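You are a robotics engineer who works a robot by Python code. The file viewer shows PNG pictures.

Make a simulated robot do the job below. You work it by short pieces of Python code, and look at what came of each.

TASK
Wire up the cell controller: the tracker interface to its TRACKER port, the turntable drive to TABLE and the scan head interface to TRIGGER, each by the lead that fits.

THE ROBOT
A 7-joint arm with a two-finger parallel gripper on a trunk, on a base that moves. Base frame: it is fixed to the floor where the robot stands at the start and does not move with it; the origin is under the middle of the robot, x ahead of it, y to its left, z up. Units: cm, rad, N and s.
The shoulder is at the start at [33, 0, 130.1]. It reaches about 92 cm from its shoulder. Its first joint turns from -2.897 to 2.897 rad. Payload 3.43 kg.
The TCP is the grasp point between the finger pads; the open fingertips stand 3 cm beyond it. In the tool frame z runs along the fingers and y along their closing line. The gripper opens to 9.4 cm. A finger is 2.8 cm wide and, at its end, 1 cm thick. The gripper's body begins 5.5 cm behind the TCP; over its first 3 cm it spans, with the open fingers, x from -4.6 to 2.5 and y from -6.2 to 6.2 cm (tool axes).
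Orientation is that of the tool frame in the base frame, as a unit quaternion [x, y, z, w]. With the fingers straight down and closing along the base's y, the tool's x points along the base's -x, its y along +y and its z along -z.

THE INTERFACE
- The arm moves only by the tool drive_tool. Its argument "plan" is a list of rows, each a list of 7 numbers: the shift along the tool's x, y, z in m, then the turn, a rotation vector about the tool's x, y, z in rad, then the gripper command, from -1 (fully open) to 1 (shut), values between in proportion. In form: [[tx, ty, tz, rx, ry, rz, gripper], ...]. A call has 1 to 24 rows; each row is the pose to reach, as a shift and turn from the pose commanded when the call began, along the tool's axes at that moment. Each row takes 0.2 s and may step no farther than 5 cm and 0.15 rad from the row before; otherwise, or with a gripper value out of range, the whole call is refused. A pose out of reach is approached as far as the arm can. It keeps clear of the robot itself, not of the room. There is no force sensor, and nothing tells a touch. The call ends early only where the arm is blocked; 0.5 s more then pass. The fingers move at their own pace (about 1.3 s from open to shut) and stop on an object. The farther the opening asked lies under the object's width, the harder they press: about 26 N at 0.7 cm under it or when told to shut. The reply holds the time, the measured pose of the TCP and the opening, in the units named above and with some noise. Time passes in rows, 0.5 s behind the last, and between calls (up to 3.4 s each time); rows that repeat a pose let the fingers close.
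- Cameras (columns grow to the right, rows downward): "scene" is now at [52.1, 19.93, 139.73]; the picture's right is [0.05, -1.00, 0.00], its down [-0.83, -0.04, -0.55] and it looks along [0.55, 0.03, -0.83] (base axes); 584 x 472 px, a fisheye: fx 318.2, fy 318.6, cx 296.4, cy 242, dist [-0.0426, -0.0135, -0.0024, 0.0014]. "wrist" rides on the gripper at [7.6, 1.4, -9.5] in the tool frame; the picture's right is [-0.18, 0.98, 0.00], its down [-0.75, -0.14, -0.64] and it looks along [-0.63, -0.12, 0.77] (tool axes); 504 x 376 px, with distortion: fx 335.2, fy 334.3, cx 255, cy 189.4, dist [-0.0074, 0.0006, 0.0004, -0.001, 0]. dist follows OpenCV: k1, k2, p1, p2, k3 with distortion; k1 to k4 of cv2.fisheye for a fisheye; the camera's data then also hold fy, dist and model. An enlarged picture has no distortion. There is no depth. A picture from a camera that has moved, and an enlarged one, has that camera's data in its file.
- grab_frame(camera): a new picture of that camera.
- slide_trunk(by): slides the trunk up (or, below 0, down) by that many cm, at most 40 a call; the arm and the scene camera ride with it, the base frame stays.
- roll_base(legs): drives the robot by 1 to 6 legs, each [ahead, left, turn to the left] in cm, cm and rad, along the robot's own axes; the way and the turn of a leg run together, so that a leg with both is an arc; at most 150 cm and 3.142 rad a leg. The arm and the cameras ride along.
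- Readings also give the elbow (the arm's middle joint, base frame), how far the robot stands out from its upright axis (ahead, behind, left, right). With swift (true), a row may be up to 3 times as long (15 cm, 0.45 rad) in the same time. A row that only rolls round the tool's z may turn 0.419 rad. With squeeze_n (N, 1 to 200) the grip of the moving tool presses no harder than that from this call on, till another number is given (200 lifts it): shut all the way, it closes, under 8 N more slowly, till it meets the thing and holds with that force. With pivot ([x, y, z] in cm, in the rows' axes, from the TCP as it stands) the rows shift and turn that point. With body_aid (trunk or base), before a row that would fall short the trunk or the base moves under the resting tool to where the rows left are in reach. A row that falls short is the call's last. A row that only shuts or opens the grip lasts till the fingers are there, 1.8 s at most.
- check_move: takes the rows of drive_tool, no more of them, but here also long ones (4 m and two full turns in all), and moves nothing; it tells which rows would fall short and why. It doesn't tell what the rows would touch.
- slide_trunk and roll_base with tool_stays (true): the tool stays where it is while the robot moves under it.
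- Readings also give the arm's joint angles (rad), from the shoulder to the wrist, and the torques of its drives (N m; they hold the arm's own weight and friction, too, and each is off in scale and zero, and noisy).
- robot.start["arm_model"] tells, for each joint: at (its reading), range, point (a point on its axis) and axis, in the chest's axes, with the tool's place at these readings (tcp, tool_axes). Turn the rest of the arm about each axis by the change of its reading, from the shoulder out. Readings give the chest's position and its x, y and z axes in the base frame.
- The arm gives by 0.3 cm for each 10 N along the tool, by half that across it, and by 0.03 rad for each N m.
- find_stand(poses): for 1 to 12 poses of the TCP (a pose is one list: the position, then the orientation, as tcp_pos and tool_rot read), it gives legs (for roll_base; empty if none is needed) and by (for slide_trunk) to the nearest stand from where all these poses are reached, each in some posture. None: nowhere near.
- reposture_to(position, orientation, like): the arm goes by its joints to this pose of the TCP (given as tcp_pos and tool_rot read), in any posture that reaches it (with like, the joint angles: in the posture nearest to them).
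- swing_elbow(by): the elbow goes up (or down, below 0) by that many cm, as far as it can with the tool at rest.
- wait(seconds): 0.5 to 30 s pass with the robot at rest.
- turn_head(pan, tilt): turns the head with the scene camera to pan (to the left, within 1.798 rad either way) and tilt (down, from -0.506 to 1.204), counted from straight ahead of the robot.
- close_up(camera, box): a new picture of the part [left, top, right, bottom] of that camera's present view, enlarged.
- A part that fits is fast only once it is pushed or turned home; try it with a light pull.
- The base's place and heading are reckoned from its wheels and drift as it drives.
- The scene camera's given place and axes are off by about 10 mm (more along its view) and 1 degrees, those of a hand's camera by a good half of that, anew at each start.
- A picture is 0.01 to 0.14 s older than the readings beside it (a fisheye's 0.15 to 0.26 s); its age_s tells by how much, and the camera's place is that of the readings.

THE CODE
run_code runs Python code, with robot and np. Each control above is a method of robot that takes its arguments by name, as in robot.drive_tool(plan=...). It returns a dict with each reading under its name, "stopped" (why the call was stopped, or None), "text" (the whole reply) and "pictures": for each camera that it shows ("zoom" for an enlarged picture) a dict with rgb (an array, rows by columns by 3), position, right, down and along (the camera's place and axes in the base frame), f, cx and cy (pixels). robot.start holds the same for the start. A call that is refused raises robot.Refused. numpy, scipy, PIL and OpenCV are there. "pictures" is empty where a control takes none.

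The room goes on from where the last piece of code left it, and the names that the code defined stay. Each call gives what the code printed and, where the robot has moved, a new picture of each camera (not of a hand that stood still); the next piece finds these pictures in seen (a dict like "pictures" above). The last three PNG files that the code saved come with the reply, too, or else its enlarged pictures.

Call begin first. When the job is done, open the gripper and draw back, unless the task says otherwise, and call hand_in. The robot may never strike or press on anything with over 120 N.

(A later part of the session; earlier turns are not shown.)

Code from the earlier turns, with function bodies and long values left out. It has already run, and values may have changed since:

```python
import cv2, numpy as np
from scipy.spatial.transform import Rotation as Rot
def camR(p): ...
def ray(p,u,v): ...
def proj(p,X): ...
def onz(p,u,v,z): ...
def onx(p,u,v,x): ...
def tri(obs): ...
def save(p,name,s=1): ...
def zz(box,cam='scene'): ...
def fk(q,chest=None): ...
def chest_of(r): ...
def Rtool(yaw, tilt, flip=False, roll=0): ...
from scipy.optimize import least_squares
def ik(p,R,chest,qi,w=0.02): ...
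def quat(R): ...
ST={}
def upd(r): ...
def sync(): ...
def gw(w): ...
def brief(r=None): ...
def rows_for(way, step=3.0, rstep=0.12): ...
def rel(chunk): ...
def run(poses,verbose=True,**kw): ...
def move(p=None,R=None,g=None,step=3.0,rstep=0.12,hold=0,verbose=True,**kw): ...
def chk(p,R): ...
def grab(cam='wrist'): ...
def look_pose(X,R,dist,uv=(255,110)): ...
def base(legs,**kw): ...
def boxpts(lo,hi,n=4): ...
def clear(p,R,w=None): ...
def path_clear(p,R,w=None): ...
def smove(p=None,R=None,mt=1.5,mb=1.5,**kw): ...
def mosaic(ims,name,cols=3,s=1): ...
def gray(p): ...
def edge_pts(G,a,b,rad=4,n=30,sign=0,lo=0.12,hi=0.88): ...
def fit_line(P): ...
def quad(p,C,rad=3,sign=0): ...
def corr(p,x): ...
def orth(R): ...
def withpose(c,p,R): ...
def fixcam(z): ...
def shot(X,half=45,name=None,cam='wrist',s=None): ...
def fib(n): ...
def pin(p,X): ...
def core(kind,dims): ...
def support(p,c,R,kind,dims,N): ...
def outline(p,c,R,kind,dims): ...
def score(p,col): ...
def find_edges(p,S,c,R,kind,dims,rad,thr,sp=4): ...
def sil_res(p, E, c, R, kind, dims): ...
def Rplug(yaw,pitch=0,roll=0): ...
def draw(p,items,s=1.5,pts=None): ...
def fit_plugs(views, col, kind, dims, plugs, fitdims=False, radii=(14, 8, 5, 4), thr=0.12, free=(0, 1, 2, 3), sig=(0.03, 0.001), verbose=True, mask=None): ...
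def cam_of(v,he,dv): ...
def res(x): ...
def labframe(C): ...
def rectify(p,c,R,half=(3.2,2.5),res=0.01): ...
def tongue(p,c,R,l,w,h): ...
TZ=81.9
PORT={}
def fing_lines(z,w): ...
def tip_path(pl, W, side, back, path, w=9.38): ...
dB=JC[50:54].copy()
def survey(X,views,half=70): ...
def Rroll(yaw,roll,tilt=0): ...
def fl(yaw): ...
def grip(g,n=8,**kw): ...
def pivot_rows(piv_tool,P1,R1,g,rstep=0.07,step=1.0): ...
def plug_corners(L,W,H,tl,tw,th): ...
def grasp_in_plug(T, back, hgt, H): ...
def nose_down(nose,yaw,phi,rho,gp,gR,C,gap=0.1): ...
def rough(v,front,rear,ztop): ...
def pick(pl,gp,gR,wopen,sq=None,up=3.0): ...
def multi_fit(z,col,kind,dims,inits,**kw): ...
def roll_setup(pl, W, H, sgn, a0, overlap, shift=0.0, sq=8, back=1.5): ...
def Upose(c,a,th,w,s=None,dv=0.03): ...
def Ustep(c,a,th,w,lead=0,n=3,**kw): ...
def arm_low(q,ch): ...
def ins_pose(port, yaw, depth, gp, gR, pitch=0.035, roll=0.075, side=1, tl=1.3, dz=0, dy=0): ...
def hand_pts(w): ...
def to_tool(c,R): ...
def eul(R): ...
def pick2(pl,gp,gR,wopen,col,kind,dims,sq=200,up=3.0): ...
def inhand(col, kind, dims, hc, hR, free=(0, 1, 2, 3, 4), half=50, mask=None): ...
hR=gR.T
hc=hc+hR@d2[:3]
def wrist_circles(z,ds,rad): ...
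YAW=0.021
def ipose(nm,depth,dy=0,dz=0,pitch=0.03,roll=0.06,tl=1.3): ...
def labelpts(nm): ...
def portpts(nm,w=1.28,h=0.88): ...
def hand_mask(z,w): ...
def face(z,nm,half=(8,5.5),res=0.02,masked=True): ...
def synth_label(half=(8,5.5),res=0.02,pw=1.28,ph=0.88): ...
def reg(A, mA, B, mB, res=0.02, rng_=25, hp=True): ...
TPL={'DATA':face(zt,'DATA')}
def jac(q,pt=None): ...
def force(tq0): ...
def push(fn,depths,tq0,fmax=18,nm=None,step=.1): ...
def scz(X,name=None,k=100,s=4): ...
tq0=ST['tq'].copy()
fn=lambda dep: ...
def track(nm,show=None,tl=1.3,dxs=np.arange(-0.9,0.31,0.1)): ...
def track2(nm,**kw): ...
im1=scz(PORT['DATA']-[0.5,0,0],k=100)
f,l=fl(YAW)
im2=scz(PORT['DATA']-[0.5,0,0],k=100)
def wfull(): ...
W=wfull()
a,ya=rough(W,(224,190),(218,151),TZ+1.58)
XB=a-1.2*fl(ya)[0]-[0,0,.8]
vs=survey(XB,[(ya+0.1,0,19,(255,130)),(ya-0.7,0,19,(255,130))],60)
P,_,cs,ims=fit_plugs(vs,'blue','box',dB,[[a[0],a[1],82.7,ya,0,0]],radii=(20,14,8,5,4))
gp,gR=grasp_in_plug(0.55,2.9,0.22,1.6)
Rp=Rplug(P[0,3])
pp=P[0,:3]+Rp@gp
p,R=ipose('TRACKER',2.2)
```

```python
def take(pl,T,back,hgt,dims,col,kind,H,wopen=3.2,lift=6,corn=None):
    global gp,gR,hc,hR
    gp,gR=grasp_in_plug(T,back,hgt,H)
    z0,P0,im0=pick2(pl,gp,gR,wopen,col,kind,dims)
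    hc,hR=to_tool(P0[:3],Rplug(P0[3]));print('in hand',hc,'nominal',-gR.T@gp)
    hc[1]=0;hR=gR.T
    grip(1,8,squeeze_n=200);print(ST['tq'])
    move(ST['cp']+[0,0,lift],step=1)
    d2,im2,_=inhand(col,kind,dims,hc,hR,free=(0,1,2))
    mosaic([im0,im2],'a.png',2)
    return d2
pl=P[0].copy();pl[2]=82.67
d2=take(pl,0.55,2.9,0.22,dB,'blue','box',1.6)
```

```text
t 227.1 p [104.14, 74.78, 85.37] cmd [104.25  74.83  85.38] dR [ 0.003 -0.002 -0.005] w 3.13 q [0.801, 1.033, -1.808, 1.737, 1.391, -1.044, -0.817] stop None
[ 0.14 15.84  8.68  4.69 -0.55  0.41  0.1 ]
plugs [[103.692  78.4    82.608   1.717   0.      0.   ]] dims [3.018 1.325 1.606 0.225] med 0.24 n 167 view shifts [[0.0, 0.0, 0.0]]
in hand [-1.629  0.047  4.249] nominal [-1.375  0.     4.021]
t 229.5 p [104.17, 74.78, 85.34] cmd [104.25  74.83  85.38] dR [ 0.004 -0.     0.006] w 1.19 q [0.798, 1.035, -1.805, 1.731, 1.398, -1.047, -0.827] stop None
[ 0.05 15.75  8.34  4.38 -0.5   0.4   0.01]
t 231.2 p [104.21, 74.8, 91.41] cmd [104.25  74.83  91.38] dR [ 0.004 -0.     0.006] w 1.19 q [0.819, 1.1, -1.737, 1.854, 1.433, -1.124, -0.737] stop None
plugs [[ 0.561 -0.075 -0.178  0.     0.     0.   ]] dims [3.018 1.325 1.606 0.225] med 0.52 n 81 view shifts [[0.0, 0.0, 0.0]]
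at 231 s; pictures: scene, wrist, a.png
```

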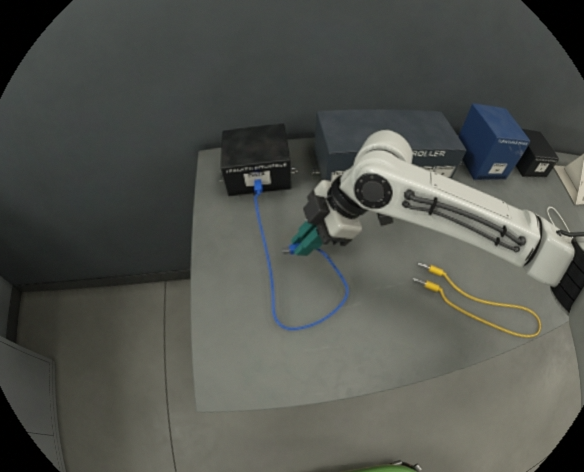

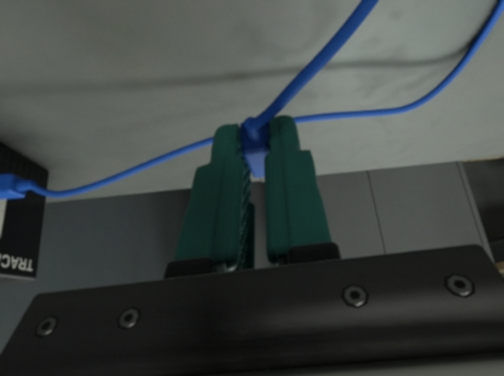

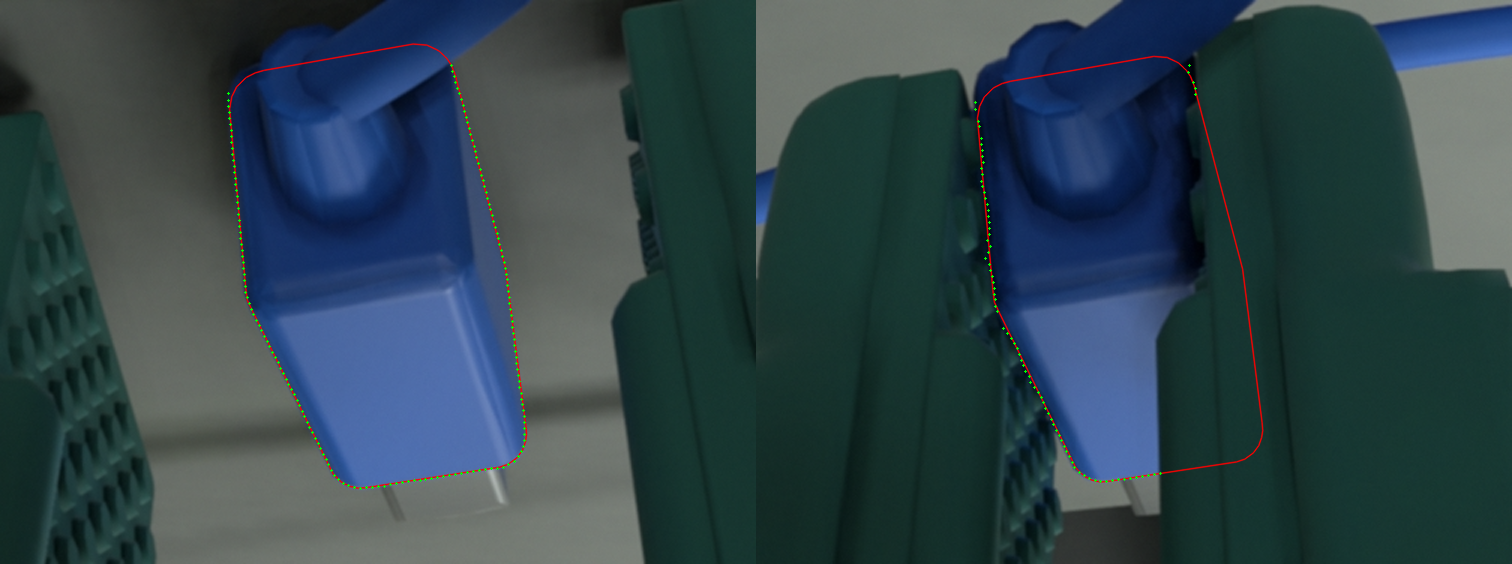

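```python
hc=-gR.T@gp
d2,im1,_=inhand('blue','box',dB,hc,hR,free=(1,2))
d3,im2,_=inhand('blue','box',dB,hc+hR@d2[:3],hR,free=(0,1,2))
mosaic([im1,im2],'a.png',2)
```

```text
plugs [[ 0.    -0.007 -0.028  0.     0.     0.   ]] dims [3.018 1.325 1.606 0.225] med 0.48 n 43 view shifts [[0.0, 0.0, 0.0]]
plugs [[ 0.333 -0.072 -0.207  0.     0.     0.   ]] dims [3.018 1.325 1.606 0.225] med 0.46 n 44 view shifts [[0.0, 0.0, 0.0]]
at 231 s; pictures: a.png
```

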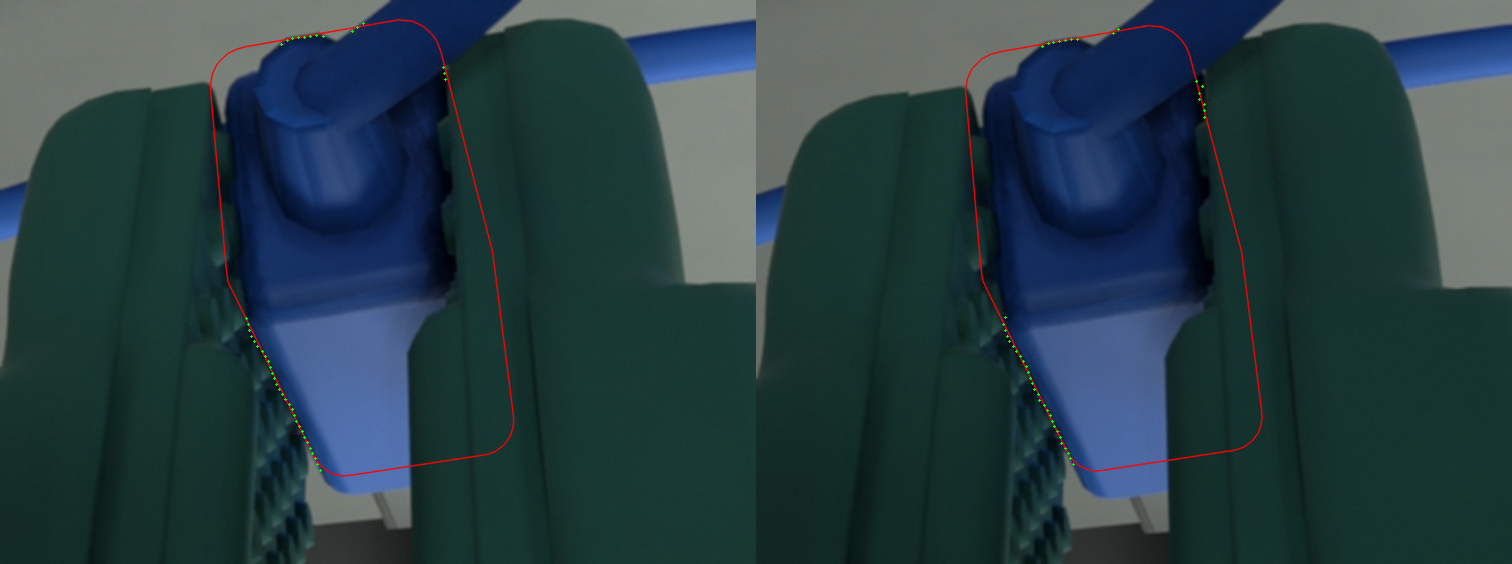

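```python
def score(p,col):
    I=p['rgb'].astype(float);R_,G_,B_=I[...,0],I[...,1],I[...,2]
    if col=='blue': return np.clip((B_-G_)/(I.sum(2)/3+18),0,None)
    if col=='yellow': return np.clip((R_-B_)/(I.sum(2)/3+25),0,None)
    return I.mean(2)/100
def inhand(col,kind,dims,hc,hR,free=(0,1,2,3,4),half=50,mask=None,radii=(12,8,5,4),init=(0,0,0,0,0,0),z=None):
    if z is None: z=shot(ST['cp']+ST['cR']@(hc-1.3*hR[:,0]),half)
    z=dict(z);z['cp']=-hR.T@hc;z['cR']=hR.T;fixcam(z)
    P0,_,_,im=fit_plugs([z],col,kind,dims,[list(init)],free=free,radii=radii,mask=mask)
    return P0[0],im[0],z
ims=[];z=None
for x0_ in (0.1,0.3,0.5):
    d_,im,z=inhand('blue','box',dB,hc,hR,free=(0,1,2),init=(x0_,0.02,0.08-0.45*x0_+.05,0,0,0),z=z);ims.append(im)
d_,im,z=inhand('blue','box',dB,hc,hR,free=(0,1,2,4),init=(0.3,0.02,0,0,0,0),z=z);ims.append(im)
mosaic(ims,'a.png',2)
```

```text
plugs [[ 1.013 -0.09  -0.286  0.     0.     0.   ]] dims [3.018 1.325 1.606 0.225] med 0.55 n 79 view shifts [[0.0, 0.0, 0.0]]
plugs [[ 1.016 -0.091 -0.287  0.     0.     0.   ]] dims [3.018 1.325 1.606 0.225] med 0.55 n 79 view shifts [[0.0, 0.0, 0.0]]
plugs [[ 1.043 -0.094 -0.297  0.     0.     0.   ]] dims [3.018 1.325 1.606 0.225] med 0.47 n 76 view shifts [[0.0, 0.0, 0.0]]
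plugs [[ 0.924 -0.086 -0.212  0.     0.089  0.   ]] dims [3.018 1.325 1.606 0.225] med 0.69 n 82 view shifts [[0.0, 0.0, 0.0]]
at 231 s; pictures: a.png
```

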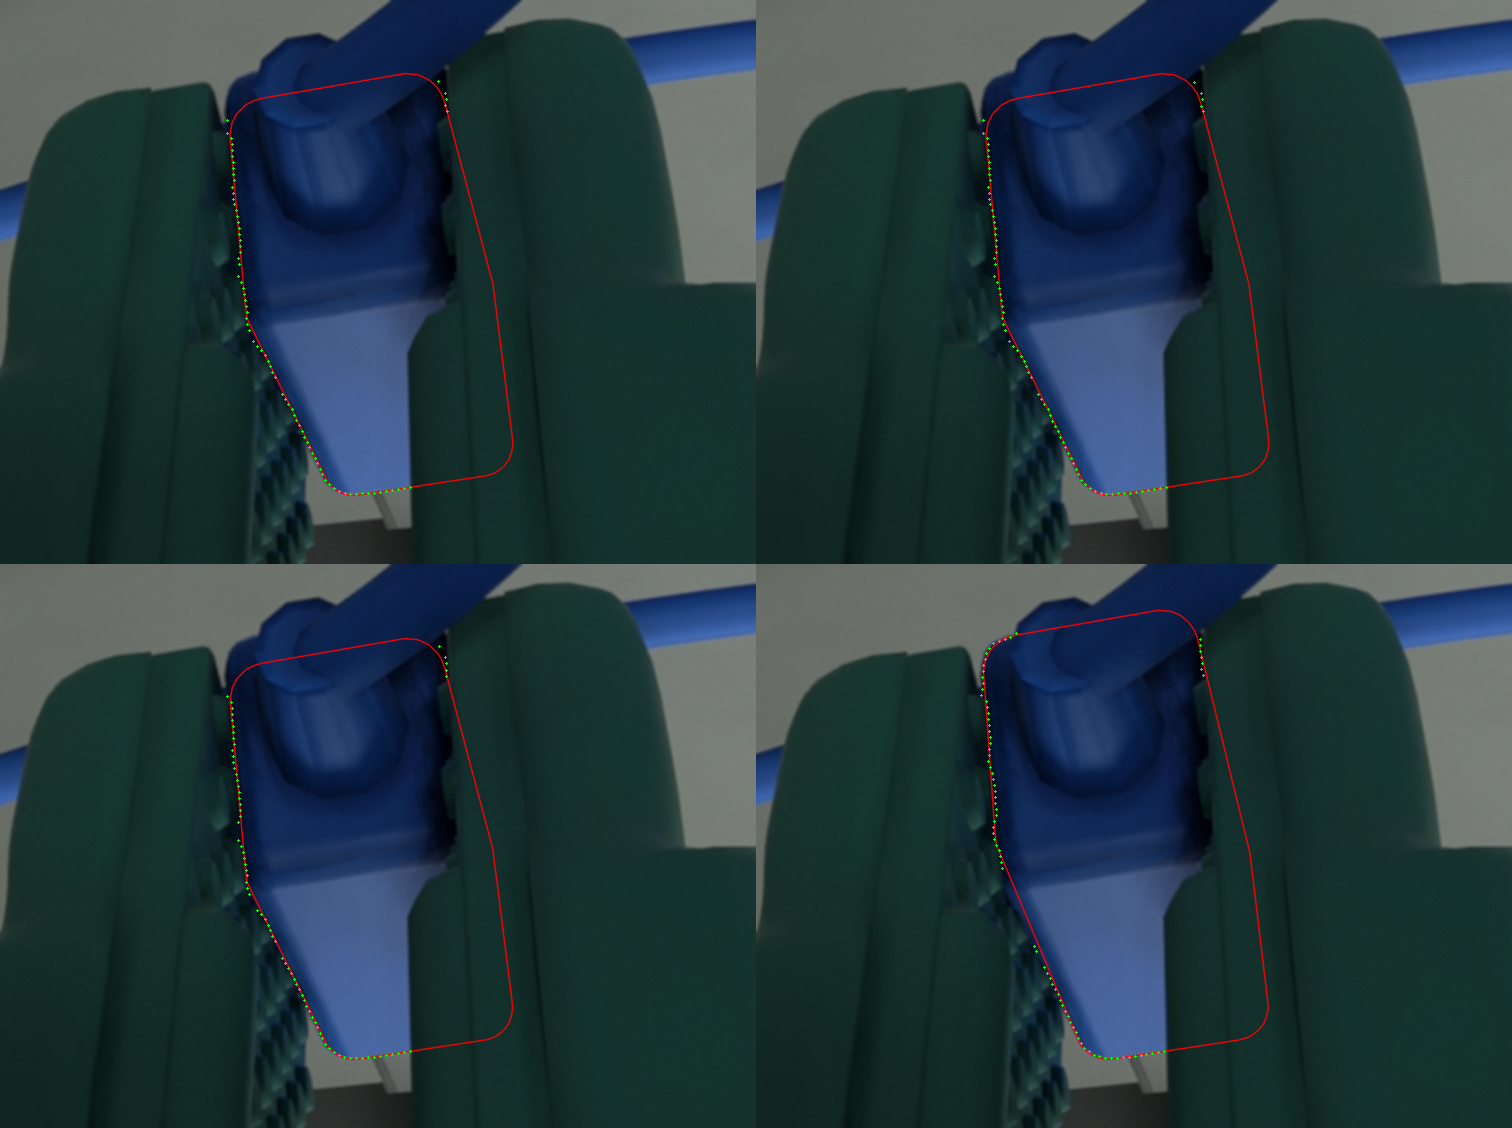

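```python
mk=lambda i,e:((e[:,1]<70)&(e[:,0]<175))|(e[:,1]>305)
d_,im,z=inhand('blue','box',dB,hc,hR,free=(0,2),init=(0.35,0.01,-0.05,0,0,0),z=z,mask=mk,radii=(14,8,5,4));save(im,'a.png')
hc=hc+hR@d_[:3]; gp,gR=-hR.T@hc,hR.T
ST['held']=plug_corners(3.0+1.0,1.4,1.7,1.4,0.9,1.3)@hR.T+hc
smove([104,68,93],Rtool(0.9,0.55),step=1.5,rstep=0.08)
smove([108,60,94],Rtool(0.2,0.55),step=1.5,rstep=0.08)
p,R=ipose('TRACKER',-4,dy=-1,dz=6);chk(p,R)
smove(p,R,step=1.5,rstep=0.08);print(arm_low(ST['q'],chest_of(ST['r'])))
zs=shot(ST['cp']+ST['cR']@hc,25,'b.png','scene')
```

```text
plugs [[0.207 0.01  0.029 0.    0.    0.   ]] dims [3.018 1.325 1.606 0.225] med 0.32 n 28 view shifts [[0.0, 0.0, 0.0]]
t 233.8 p [103.98, 67.99, 93.04] cmd [104.  68.  93.] dR [ 0.004  0.001 -0.001] w 1.19 q [1.138, 0.942, -1.845, 2.128, 0.833, -1.147, 0.136] stop None
t 236.0 p [107.92, 60.05, 94.09] cmd [108.  60.  94.] dR [ 0.002 -0.004 -0.006] w 1.19 q [1.175, 0.791, -1.747, 2.08, 0.463, -1.37, 0.667] stop None
every row is in reach
t 240.6 p [112.93, 54.68, 92.53] cmd [113.03  54.63  92.67] dR [ 0.004 -0.005 -0.001] w 1.19 q [1.119, 0.614, -1.093, 1.333, 2.011, -1.136, 0.093] stop None
{'wc': array([102.6,  37. ,  93.9]), 'fe': array([102.2,  37.7, 100.4]), 'elbow': array([ 69.5,  42.5, 101.5])}
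at 241 s; pictures: scene, wrist, a.png, b.png
```

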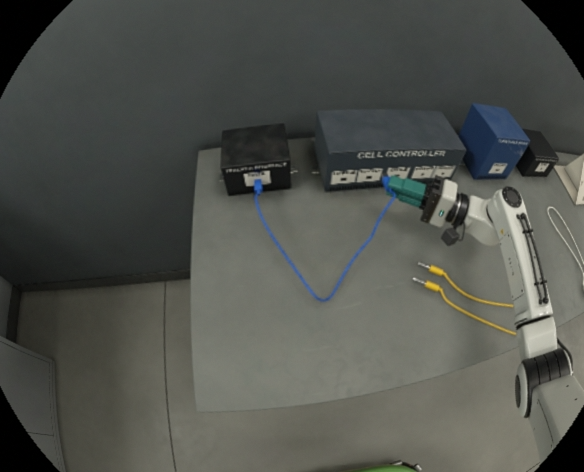

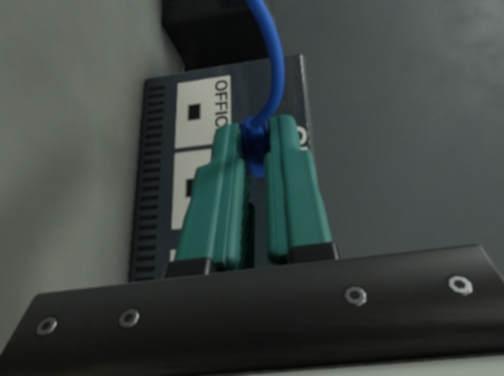

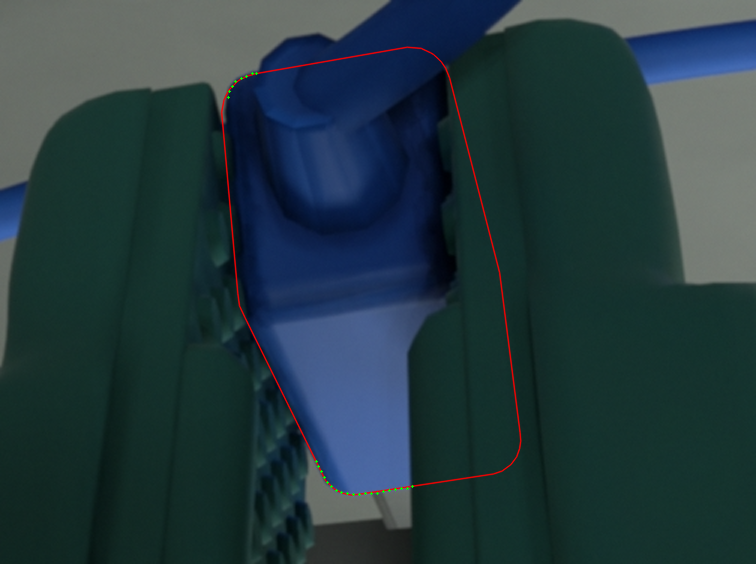

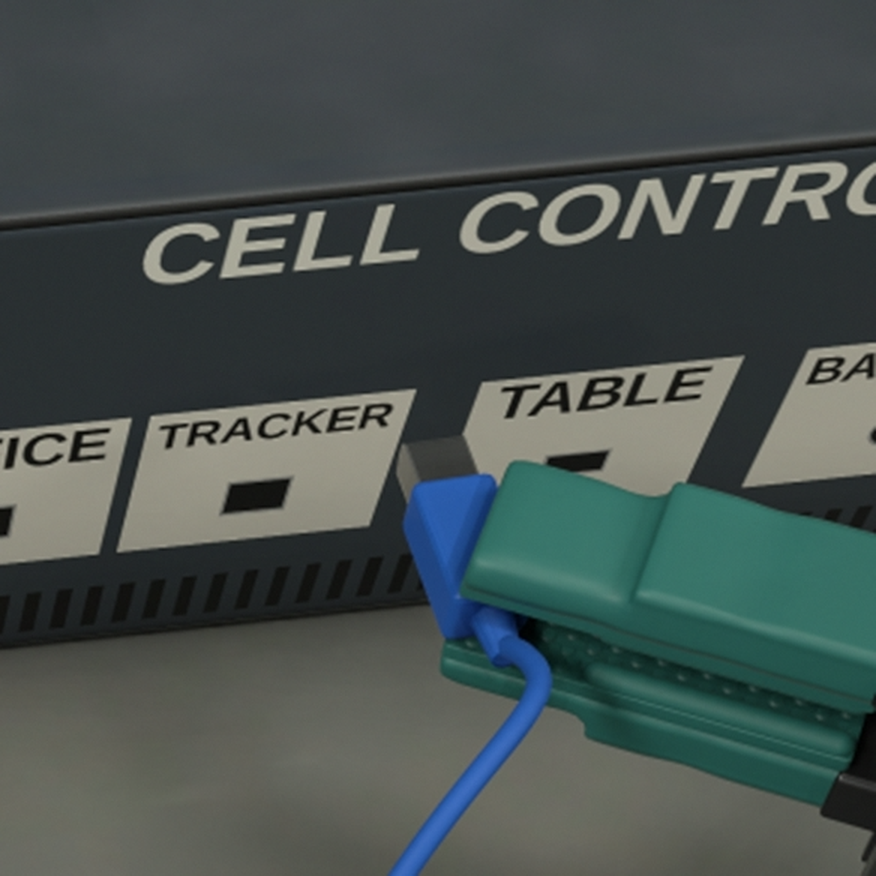

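```python
def make_template(nm,show='a.png'):
    zt=shot(PORT[nm]+[0,0,1.5],130)
    A,mA=face(zt,nm);B,mB=synth_label()
    # only the edges that no neighbouring label is close to
    mB=mB.copy()
    d,cq=reg(A,mA,B,mB,hp=False,rng_=15);print('label shift',d,cq)
    f,l=fl(YAW);PORT[nm]=PORT[nm]+d[0]*l+[0,0,d[1]]
    TPL[nm]=face(zt,nm)
    z=shot(PORT[nm],70);save(draw(z,[pin(z,labelpts(nm))[0],pin(z,portpts(nm))[0]],2),show)
p,R=ipose('TRACKER',-2.5,dy=-4.5,dz=2.0);smove(p,R,step=1.0,mt=1);print(ST['tq'],arm_low(ST['q'],chest_of(ST['r'])))
p,R=ipose('TRACKER',-2.5,dy=-4.5,dz=0.3);smove(p,R,step=.4,mt=0.2,hold=2);print(ST['tq'],clear(p,R))
make_template('TRACKER')
p,R=ipose('TRACKER',-1.0,dz=0.0);smove(p+[0,0,.3],R,step=.8,mt=0.2,mb=.5,verbose=False);move(p,R,step=.15,hold=2);print(ST['tq'])
d,z=track('TRACKER',dxs=np.arange(-.4,.41,.1))
zs=shot(PORT['TRACKER']-[1,0,0],25,'b.png','scene')
```

```text
t 242.2 p [114.54, 51.08, 88.59] cmd [114.6   51.16  88.67] dR [ 0.001 -0.004 -0.001] w 1.19 q [0.937, 0.705, -0.942, 0.948, 2.105, -1.262, -0.131] stop None
[ 0.28 19.34  4.63  6.64  0.98 -0.11  0.01] {'wc': array([104.3,  33.5,  90. ]), 'fe': array([105.1,  33.4,  96.4]), 'elbow': array([ 74.2,  42.5, 104. ])}
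t 243.7 p [114.48, 51.07, 86.95] cmd [114.6   51.16  86.97] dR [ 0.001 -0.004 -0.001] w 1.19 q [0.885, 0.716, -0.904, 0.843, 2.117, -1.292, -0.199] stop None
[-0.44 19.65  4.29  6.56  1.12 -0.3   0.01] {'fing': (2.81, 4.13), 'body': (0.72, 6.1), 'wrist': (1.63, 9.11), 'cam': (5.08, 17.0)}
label shift [0.181 0.05 ] 0.99
t 246.4 p [115.96, 55.88, 86.73] cmd [116.01  55.87  86.72] dR [ 0.001 -0.004 -0.001] w 1.19 q [0.841, 0.686, -0.939, 0.909, 2.122, -1.187, -0.178] stop None
[ 0.31 18.95  4.08  7.33  0.99 -0.13  0.05]
   tip depth -0.99 left -0.00 up -0.02 | dx 0.01 shift [0.004 0.019] corr 0.963
at 246 s; pictures: scene, wrist, a.png, b.png
```

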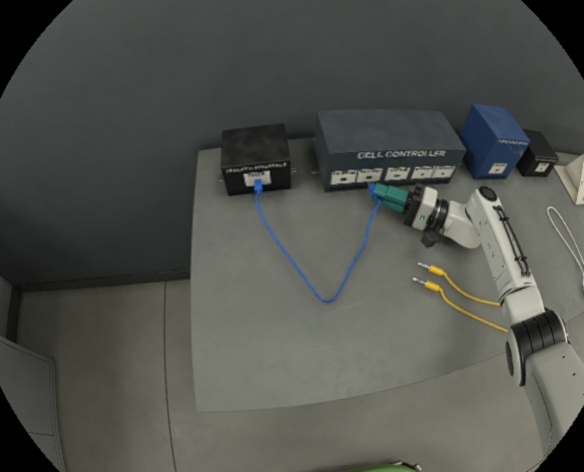

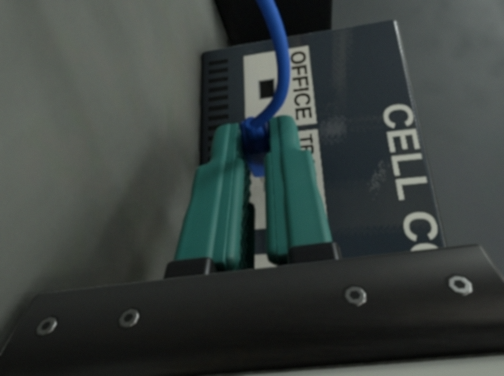

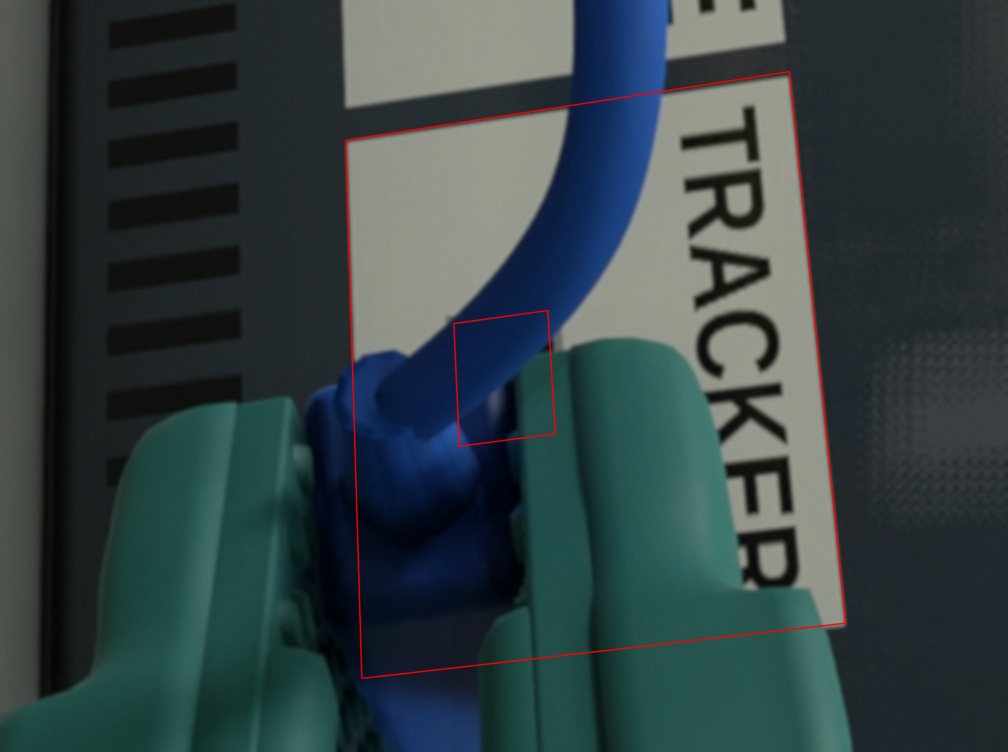

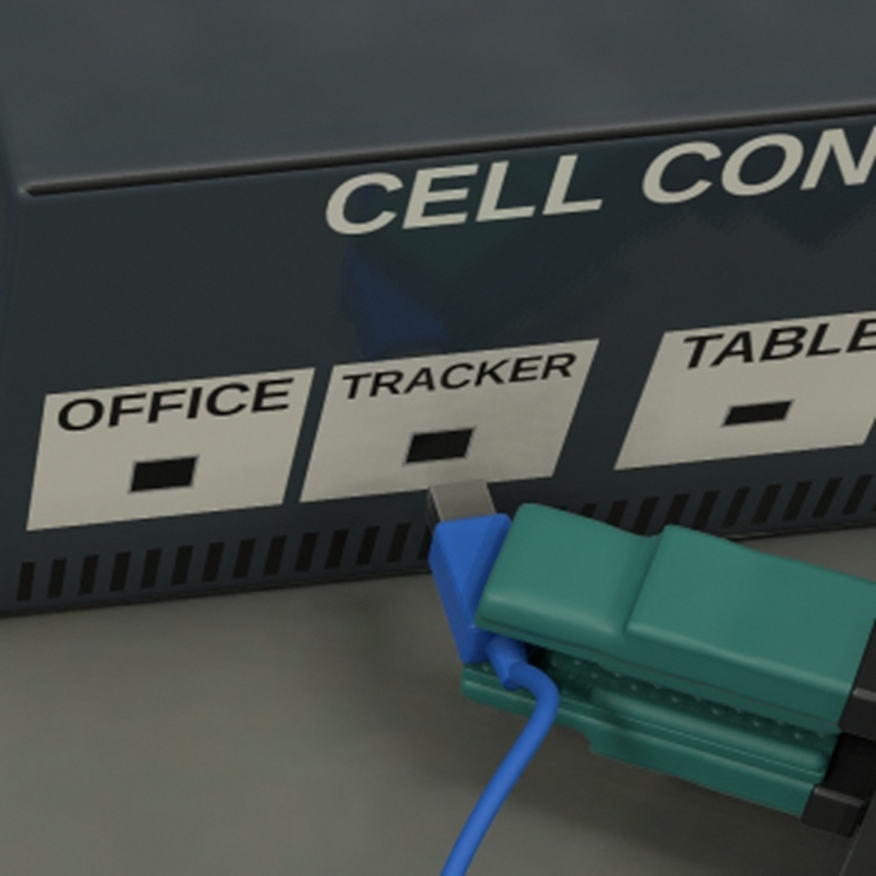

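```python
def scene_align(zs,nm,corners=None):
    L=labelpts(nm);G=gray(zs);uv=pin(zs,L)[0]
    if corners is None:
        T=np.zeros(G.shape,np.float32);cv2.fillConvexPoly(T,np.round(uv).astype(np.int32),1);x0,y0=np.floor(uv.min(0)-6).astype(int);x1,y1=np.ceil(uv.max(0)+6).astype(int)
        C=cv2.matchTemplate(G.astype(np.float32),T[y0:y1,x0:x1],cv2.TM_CCOEFF_NORMED);k=60
        ya,xa=max(0,y0-k),max(0,x0-k);sub=C[ya:y0+k,xa:x0+k];i,j=np.unravel_index(sub.argmax(),sub.shape);corners=uv+[j+xa-x0,i+ya-y0]
    Q=quad(zs,corners,rad=4)
    s=least_squares(lambda x:np.r_[(pin(corr(zs,x),L)[0]-Q).ravel()/.3,x[:3]/1.0,x[3:]/.02],np.zeros(6))
    return corr(zs,s.x),s.fun[:8]*.3
def held_overlay(z,dims,tng,kind='box',w=None,d=np.zeros(6),pose=None):
    cp,cR=(z['cp'],z['cR']) if pose is None else pose
    R=cR@hR;c=cp+cR@hc+R@d[:3];R=R@Rplug(*d[3:]);w=ST['w'] if w is None else w
    it=[outline(z,c,R,kind,dims)]+tongue(z,c,R,*tng)
    it.append(pin(z,np.array([[1.4,w/2+.7,1],[1.4,w/2+.7,3],[-1.4,w/2+.7,3],[-1.4,w/2+.7,1]])@cR.T+cp)[0])
    return it
def crop(im,uv,s,k):
    u,v=(np.array(uv)*s).astype(int);return im[max(0,v-k):v+k,max(0,u-k):u+k]
za,e=scene_align(zs,'TRACKER');print(e)
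im=draw(za,held_overlay(za,dB,(1.3,0.8,1.2))+[pin(za,labelpts('TRACKER'))[0]],5)
save(crop(im,pin(za,PORT['TRACKER']-[2,0,0])[0][0],5,520),'a.png')
```

```text
[-0.025  0.048  0.034 -0.025 -0.01   0.016  0.001 -0.04 ]
at 246 s; pictures: a.png
```

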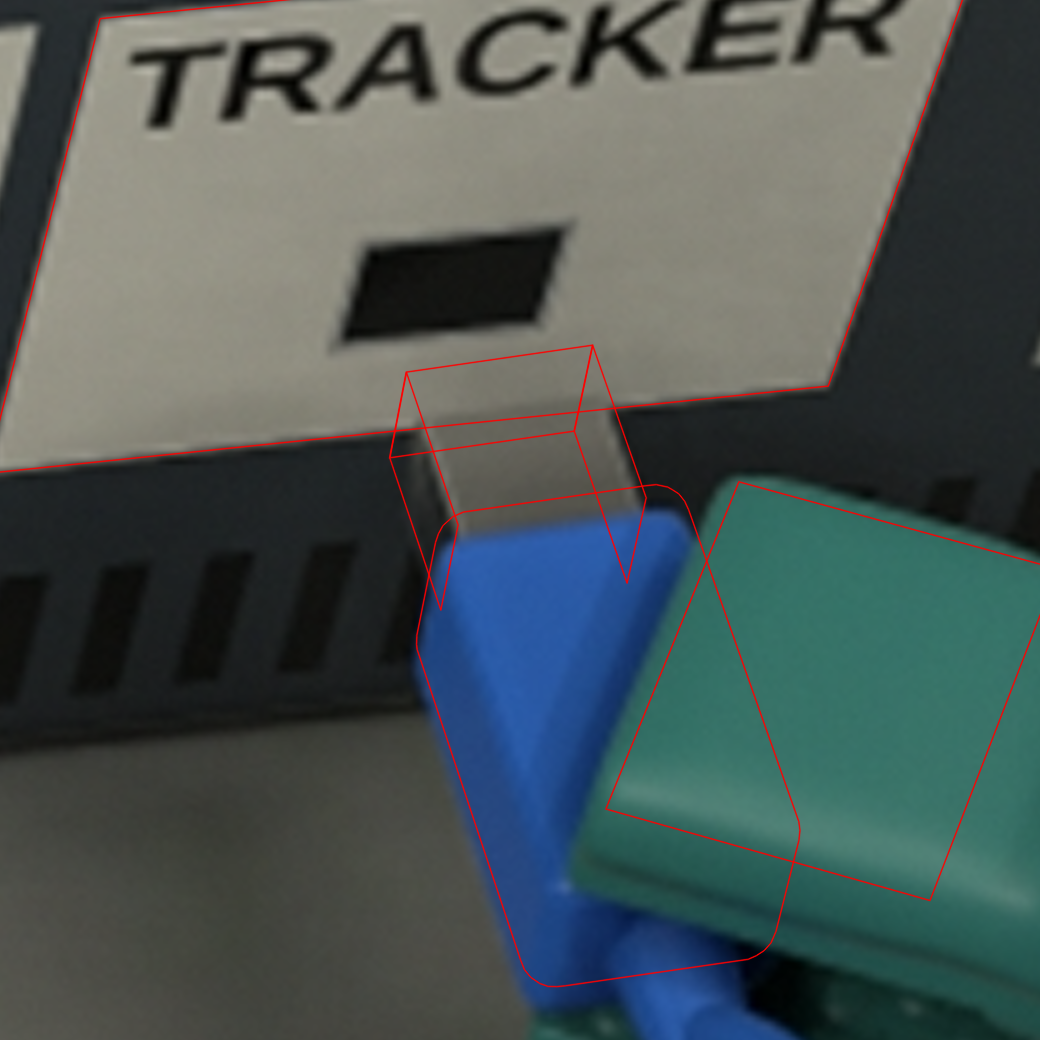

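```python
hc=hc+hR@[-0.2,0,-0.04]; gp,gR=-hR.T@hc,hR.T
off=np.array([0.0,0.04])
fn=lambda dep:ipose('TRACKER',dep,dy=off[0],dz=off[1])
p,R=fn(-0.15);move(p,R,step=.25,hold=2);print(ST['tq']);tq0=ST['tq'].copy()
track('TRACKER',dxs=np.arange(-.4,.41,.1))
def scene_check(nm,dims,tng,kind='box',name='a.png',corners=None,k=450):
    global za
    zs=shot(PORT[nm]-[1,0,0],25,None,'scene');za,e=scene_align(zs,nm,corners);print(e.round(2))
    uv=pin(za,PORT[nm]-[1.2,0,0])[0][0]
    mosaic([crop(draw(za,[],5),uv,5,k),crop(draw(za,held_overlay(za,dims,tng,kind),5),uv,5,k)],name,2,.8)
scene_check('TRACKER',dB,(1.3,0.8,1.2))
z=shot(PORT['TRACKER'],40);save(draw(z,[pin(z,portpts('TRACKER'))[0]],1.5),'b.png')
```

```text
t 247.9 p [116.9, 55.75, 86.68] cmd [117.06  55.86  86.76] dR [ 0.001 -0.004 -0.001] w 1.19 q [0.782, 0.719, -0.899, 0.824, 2.14, -1.204, -0.213] stop None
[ 0.53 19.13  3.84  7.    0.99 -0.16  0.1 ]
   tip depth -0.18 left -0.01 up -0.03 | dx -0.03 shift [0.012 0.066] corr 0.969
[-0.81  2.18  0.78 -1.93 -0.55  1.77  0.58 -2.02]
at 248 s; pictures: scene, wrist, a.png, b.png
```

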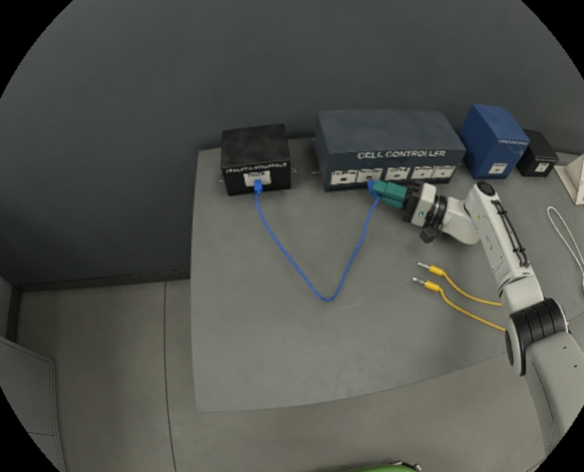

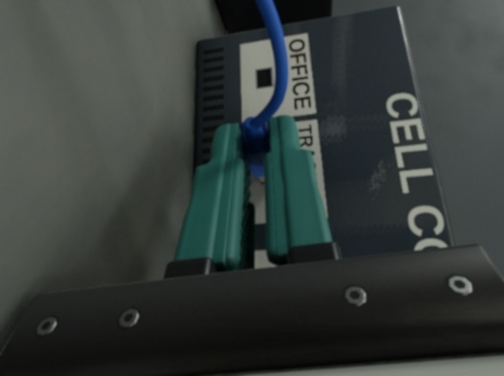

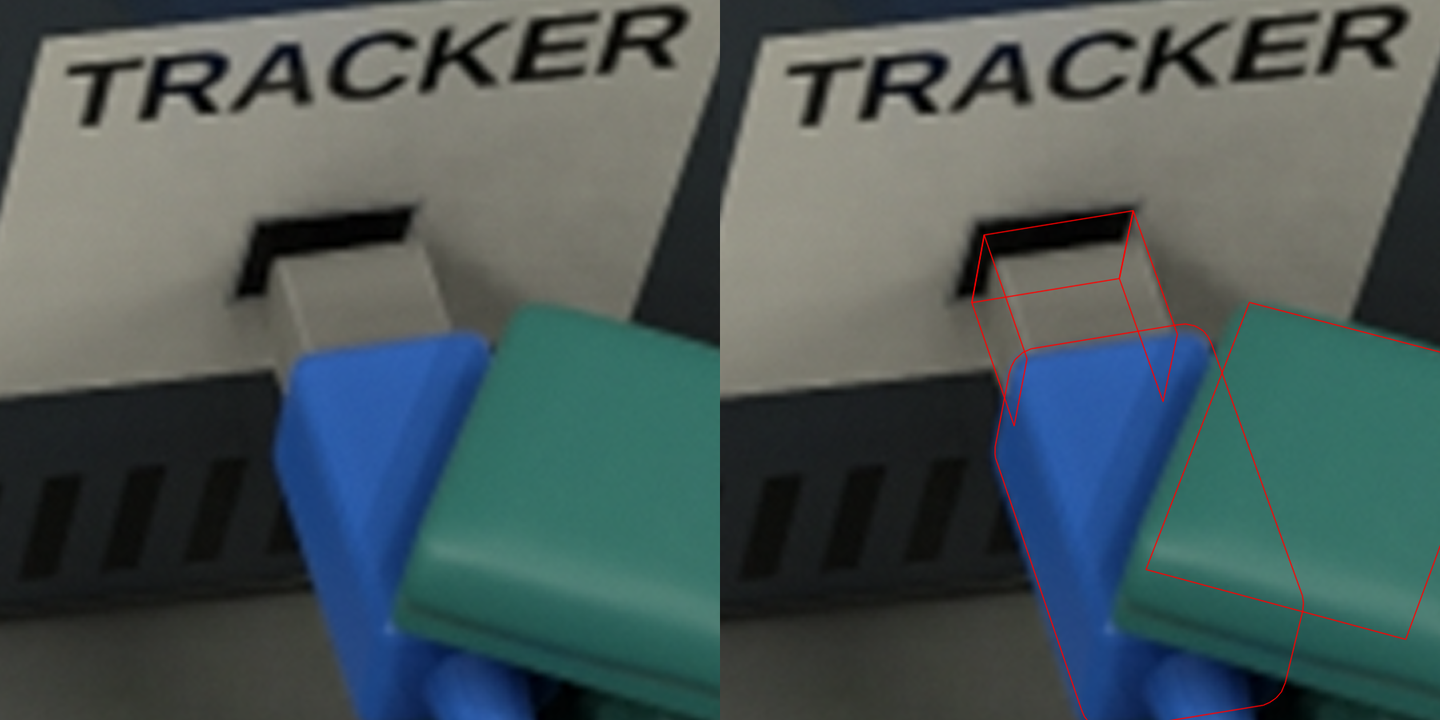

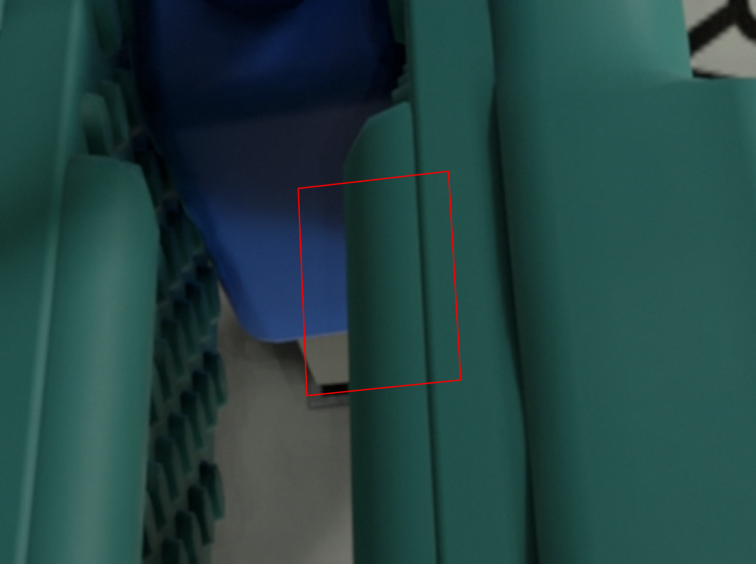

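```python
def push(fn,depths,tq0,fmax=18,nm=None,step=.1):
    for dep in depths:
        p,R=fn(dep);move(p,R,step=step,hold=1,verbose=False);F=force(tq0)
        print(round(dep,2),'F',F.round(1),'lag',(ST['p']-ST['cp']).round(2),'dR',Rot.from_matrix(ST['R']@ST['cR'].T).as_rotvec().round(3),'w',ST['w'])
        if nm: track2(nm)
        if np.linalg.norm(F)>fmax or ST['r']['stopped']: break
off=np.array([0.03,0.07])
push(fn,[0.1,0.4,0.7,1.0],tq0,nm='TRACKER',fmax=15)
scz(PORT['TRACKER']-[0.5,0,0],'a.png');
```

```text
0.1 F [0.1 0.  0.3] lag [-0.1  -0.02  0.06] dR [ 0.001 -0.004 -0.001] w 1.19
   tip depth 0.08 left 0.06 up 0.06 | dx -0.02 shift [-0.031  0.011] corr 0.974
0.4 F [ 5.1  0.5 -1.4] lag [-0.32  0.   -0.04] dR [ 0.002 -0.006  0.003] w 1.19
   tip depth 0.22 left 0.05 up 0.03 | dx -0.18 shift [-0.023  0.04 ] corr 0.961
0.7 F [ 6.2 -0.6 -0.8] lag [-0.22 -0.06  0.03] dR [ 0.004 -0.004  0.007] w 1.19
   tip depth 0.51 left 0.06 up 0.03 | dx -0.19 shift [-0.031  0.044] corr 0.956
1.0 F [10.5 -0.4 -2.8] lag [-0.28  0.05  0.03] dR [ 0.005 -0.006  0.011] w 1.19
   tip depth 0.68 left 0.07 up 0.03 | dx -0.32 shift [-0.038  0.045] corr 0.945
at 252 s; pictures: scene, wrist, a.png
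```

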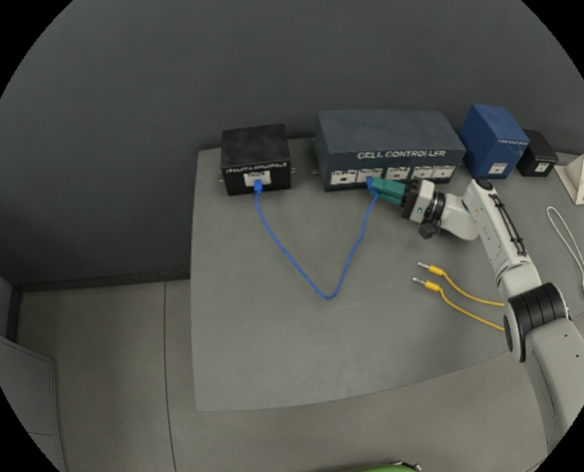

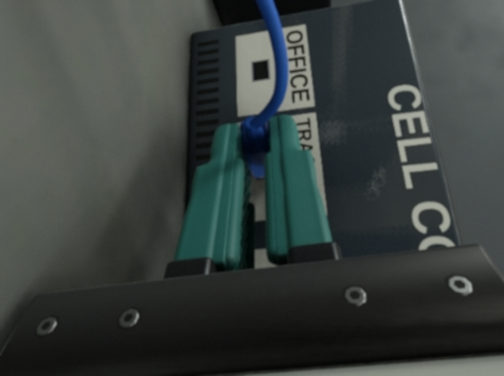

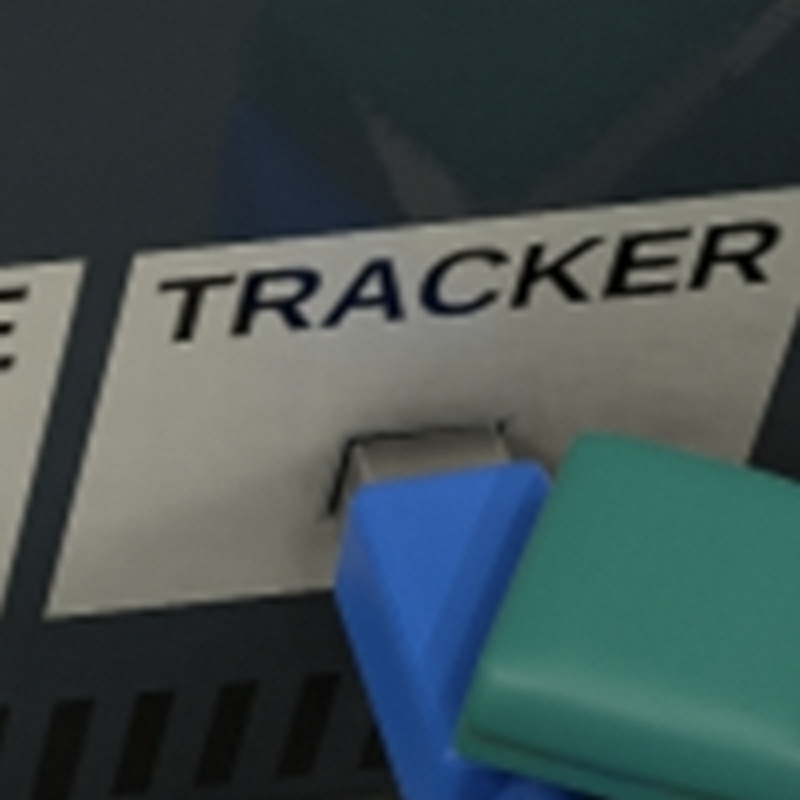

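```python
off=np.array([0.04,0.08])
push(fn,[1.3,1.6,1.85,2.05,2.2,2.35],tq0,nm='TRACKER',fmax=25)
scz(PORT['TRACKER']-[0.5,0,0],'a.png');
```

```text
1.3 F [14.8 -0.4 -2.5] lag [-0.56 -0.08 -0.14] dR [ 0.004 -0.006  0.015] w 1.19
   tip depth 0.78 left 0.06 up 0.02 | dx -0.52 shift [-0.023  0.057] corr 0.929
1.6 F [13.2 -1.1 -3. ] lag [-0.45 -0.11 -0.07] dR [ 0.006 -0.008  0.013] w 1.19
   tip depth 1.13 left 0.06 up 0.01 | dx -0.47 shift [-0.02   0.069] corr 0.931
1.85 F [17.9  0.3 -2.1] lag [-0.59 -0.06 -0.05] dR [ 0.005 -0.007  0.016] w 1.19
   tip depth 1.18 left 0.05 up 0.01 | dx -0.67 shift [-0.014  0.075] corr 0.928
2.05 F [24.8 -0.1 -4.2] lag [-0.76 -0.08 -0.06] dR [ 0.008 -0.006  0.02 ] w 1.19
   tip depth 1.17 left 0.05 up 0.00 | dx -0.88 shift [-0.013  0.079] corr 0.905
at 255 s; pictures: scene, wrist, a.png
```

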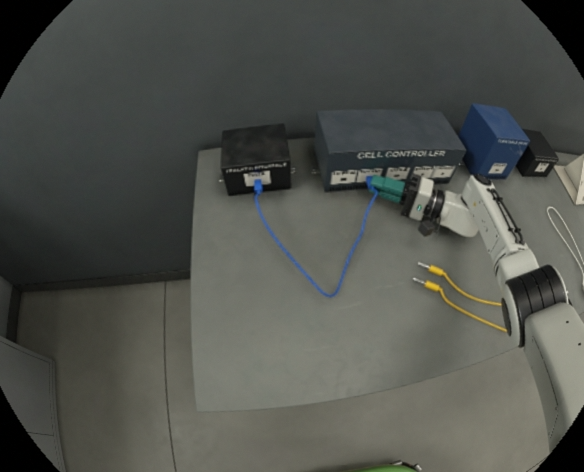

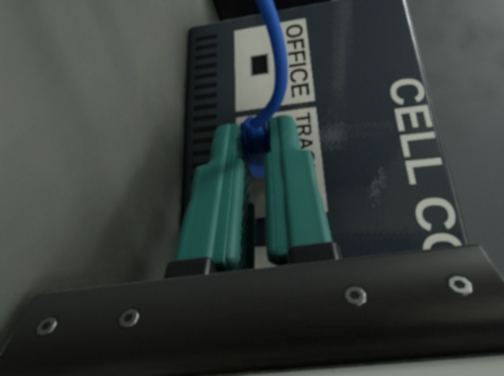

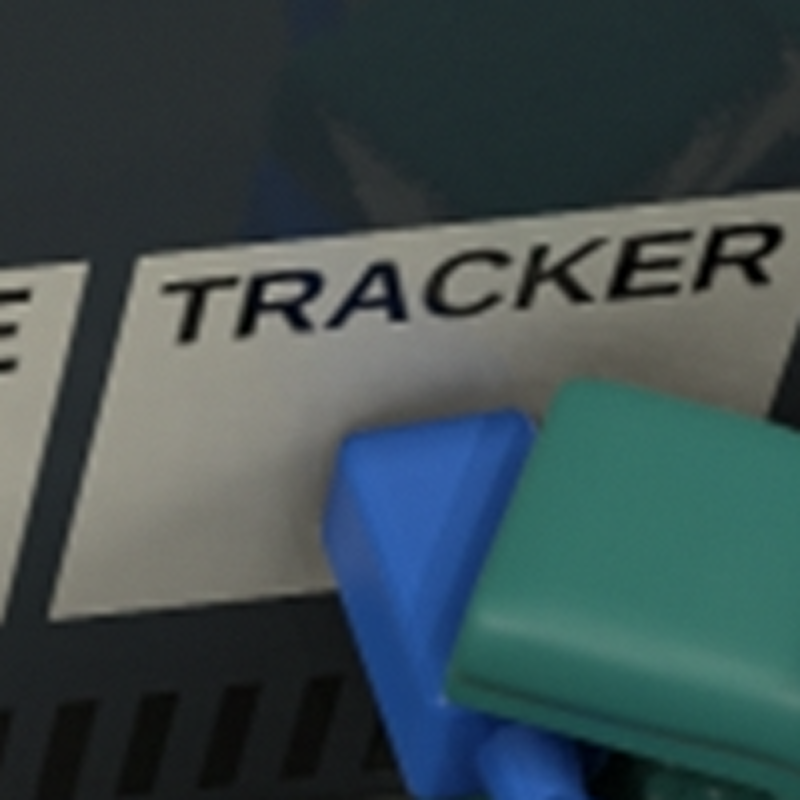

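```python
ims=[]
push(fn,[1.25],tq0,fmax=30,step=.2,nm='TRACKER');ims.append(scz(PORT['TRACKER']-[0.5,0,0],k=60))
push(fn,[1.0],tq0,fmax=30,nm='TRACKER');ims.append(scz(PORT['TRACKER']-[0.5,0,0],k=60))
push(fn,[1.9,1.3],tq0,fmax=30,step=.2)
def release(w=2.4):
    grip(gw(w),6);ST['held']=None
    f,l=fl(YAW)
    move(ST['cp']-1.5*l-0.5*f,step=.4,verbose=False)
    move(ST['cp']-2.5*l-1.5*f+[0,0,.3],step=.8,hold=1)
release()
ims.append(scz(PORT['TRACKER']-[0.5,0,0],k=60));mosaic(ims,'a.png',3)
z=shot(PORT['TRACKER']-[1.5,0,0],60,'b.png')
```

```text
1.25 F [ 3.8 -0.2  1.4] lag [-0.01  0.   -0.04] dR [ 0.001 -0.004  0.002] w 1.19
   tip depth 1.23 left 0.07 up -0.00 | dx -0.02 shift [-0.033  0.082] corr 0.971
1.0 F [-6.4 -1.   3.4] lag [ 0.12  0.03 -0.11] dR [-0.    -0.004 -0.004] w 1.19
   tip depth 1.23 left 0.07 up 0.00 | dx 0.23 shift [-0.032  0.079] corr 0.967
1.9 F [17.8 -1.3 -1.7] lag [-0.62 -0.14 -0.12] dR [ 0.004 -0.004  0.016] w 1.19
1.3 F [ 4.3 -0.4  1.8] lag [-0.05 -0.08 -0.1 ] dR [ 0.003 -0.004  0.005] w 1.19
t 261.3 p [118.51, 56.04, 86.76] cmd [118.51  55.93  86.8 ] dR [ 0.002 -0.003  0.   ] w 2.36 q [0.682, 0.775, -0.817, 0.672, 2.15, -1.241, -0.265] stop None
t 263.7 p [116.52, 51.86, 87.11] cmd [116.59  51.89  87.1 ] dR [ 0.002 -0.003  0.   ] w 2.36 q [0.777, 0.785, -0.873, 0.682, 2.173, -1.3, -0.264] stop None
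at 264 s; pictures: scene, wrist, a.png, b.png
```

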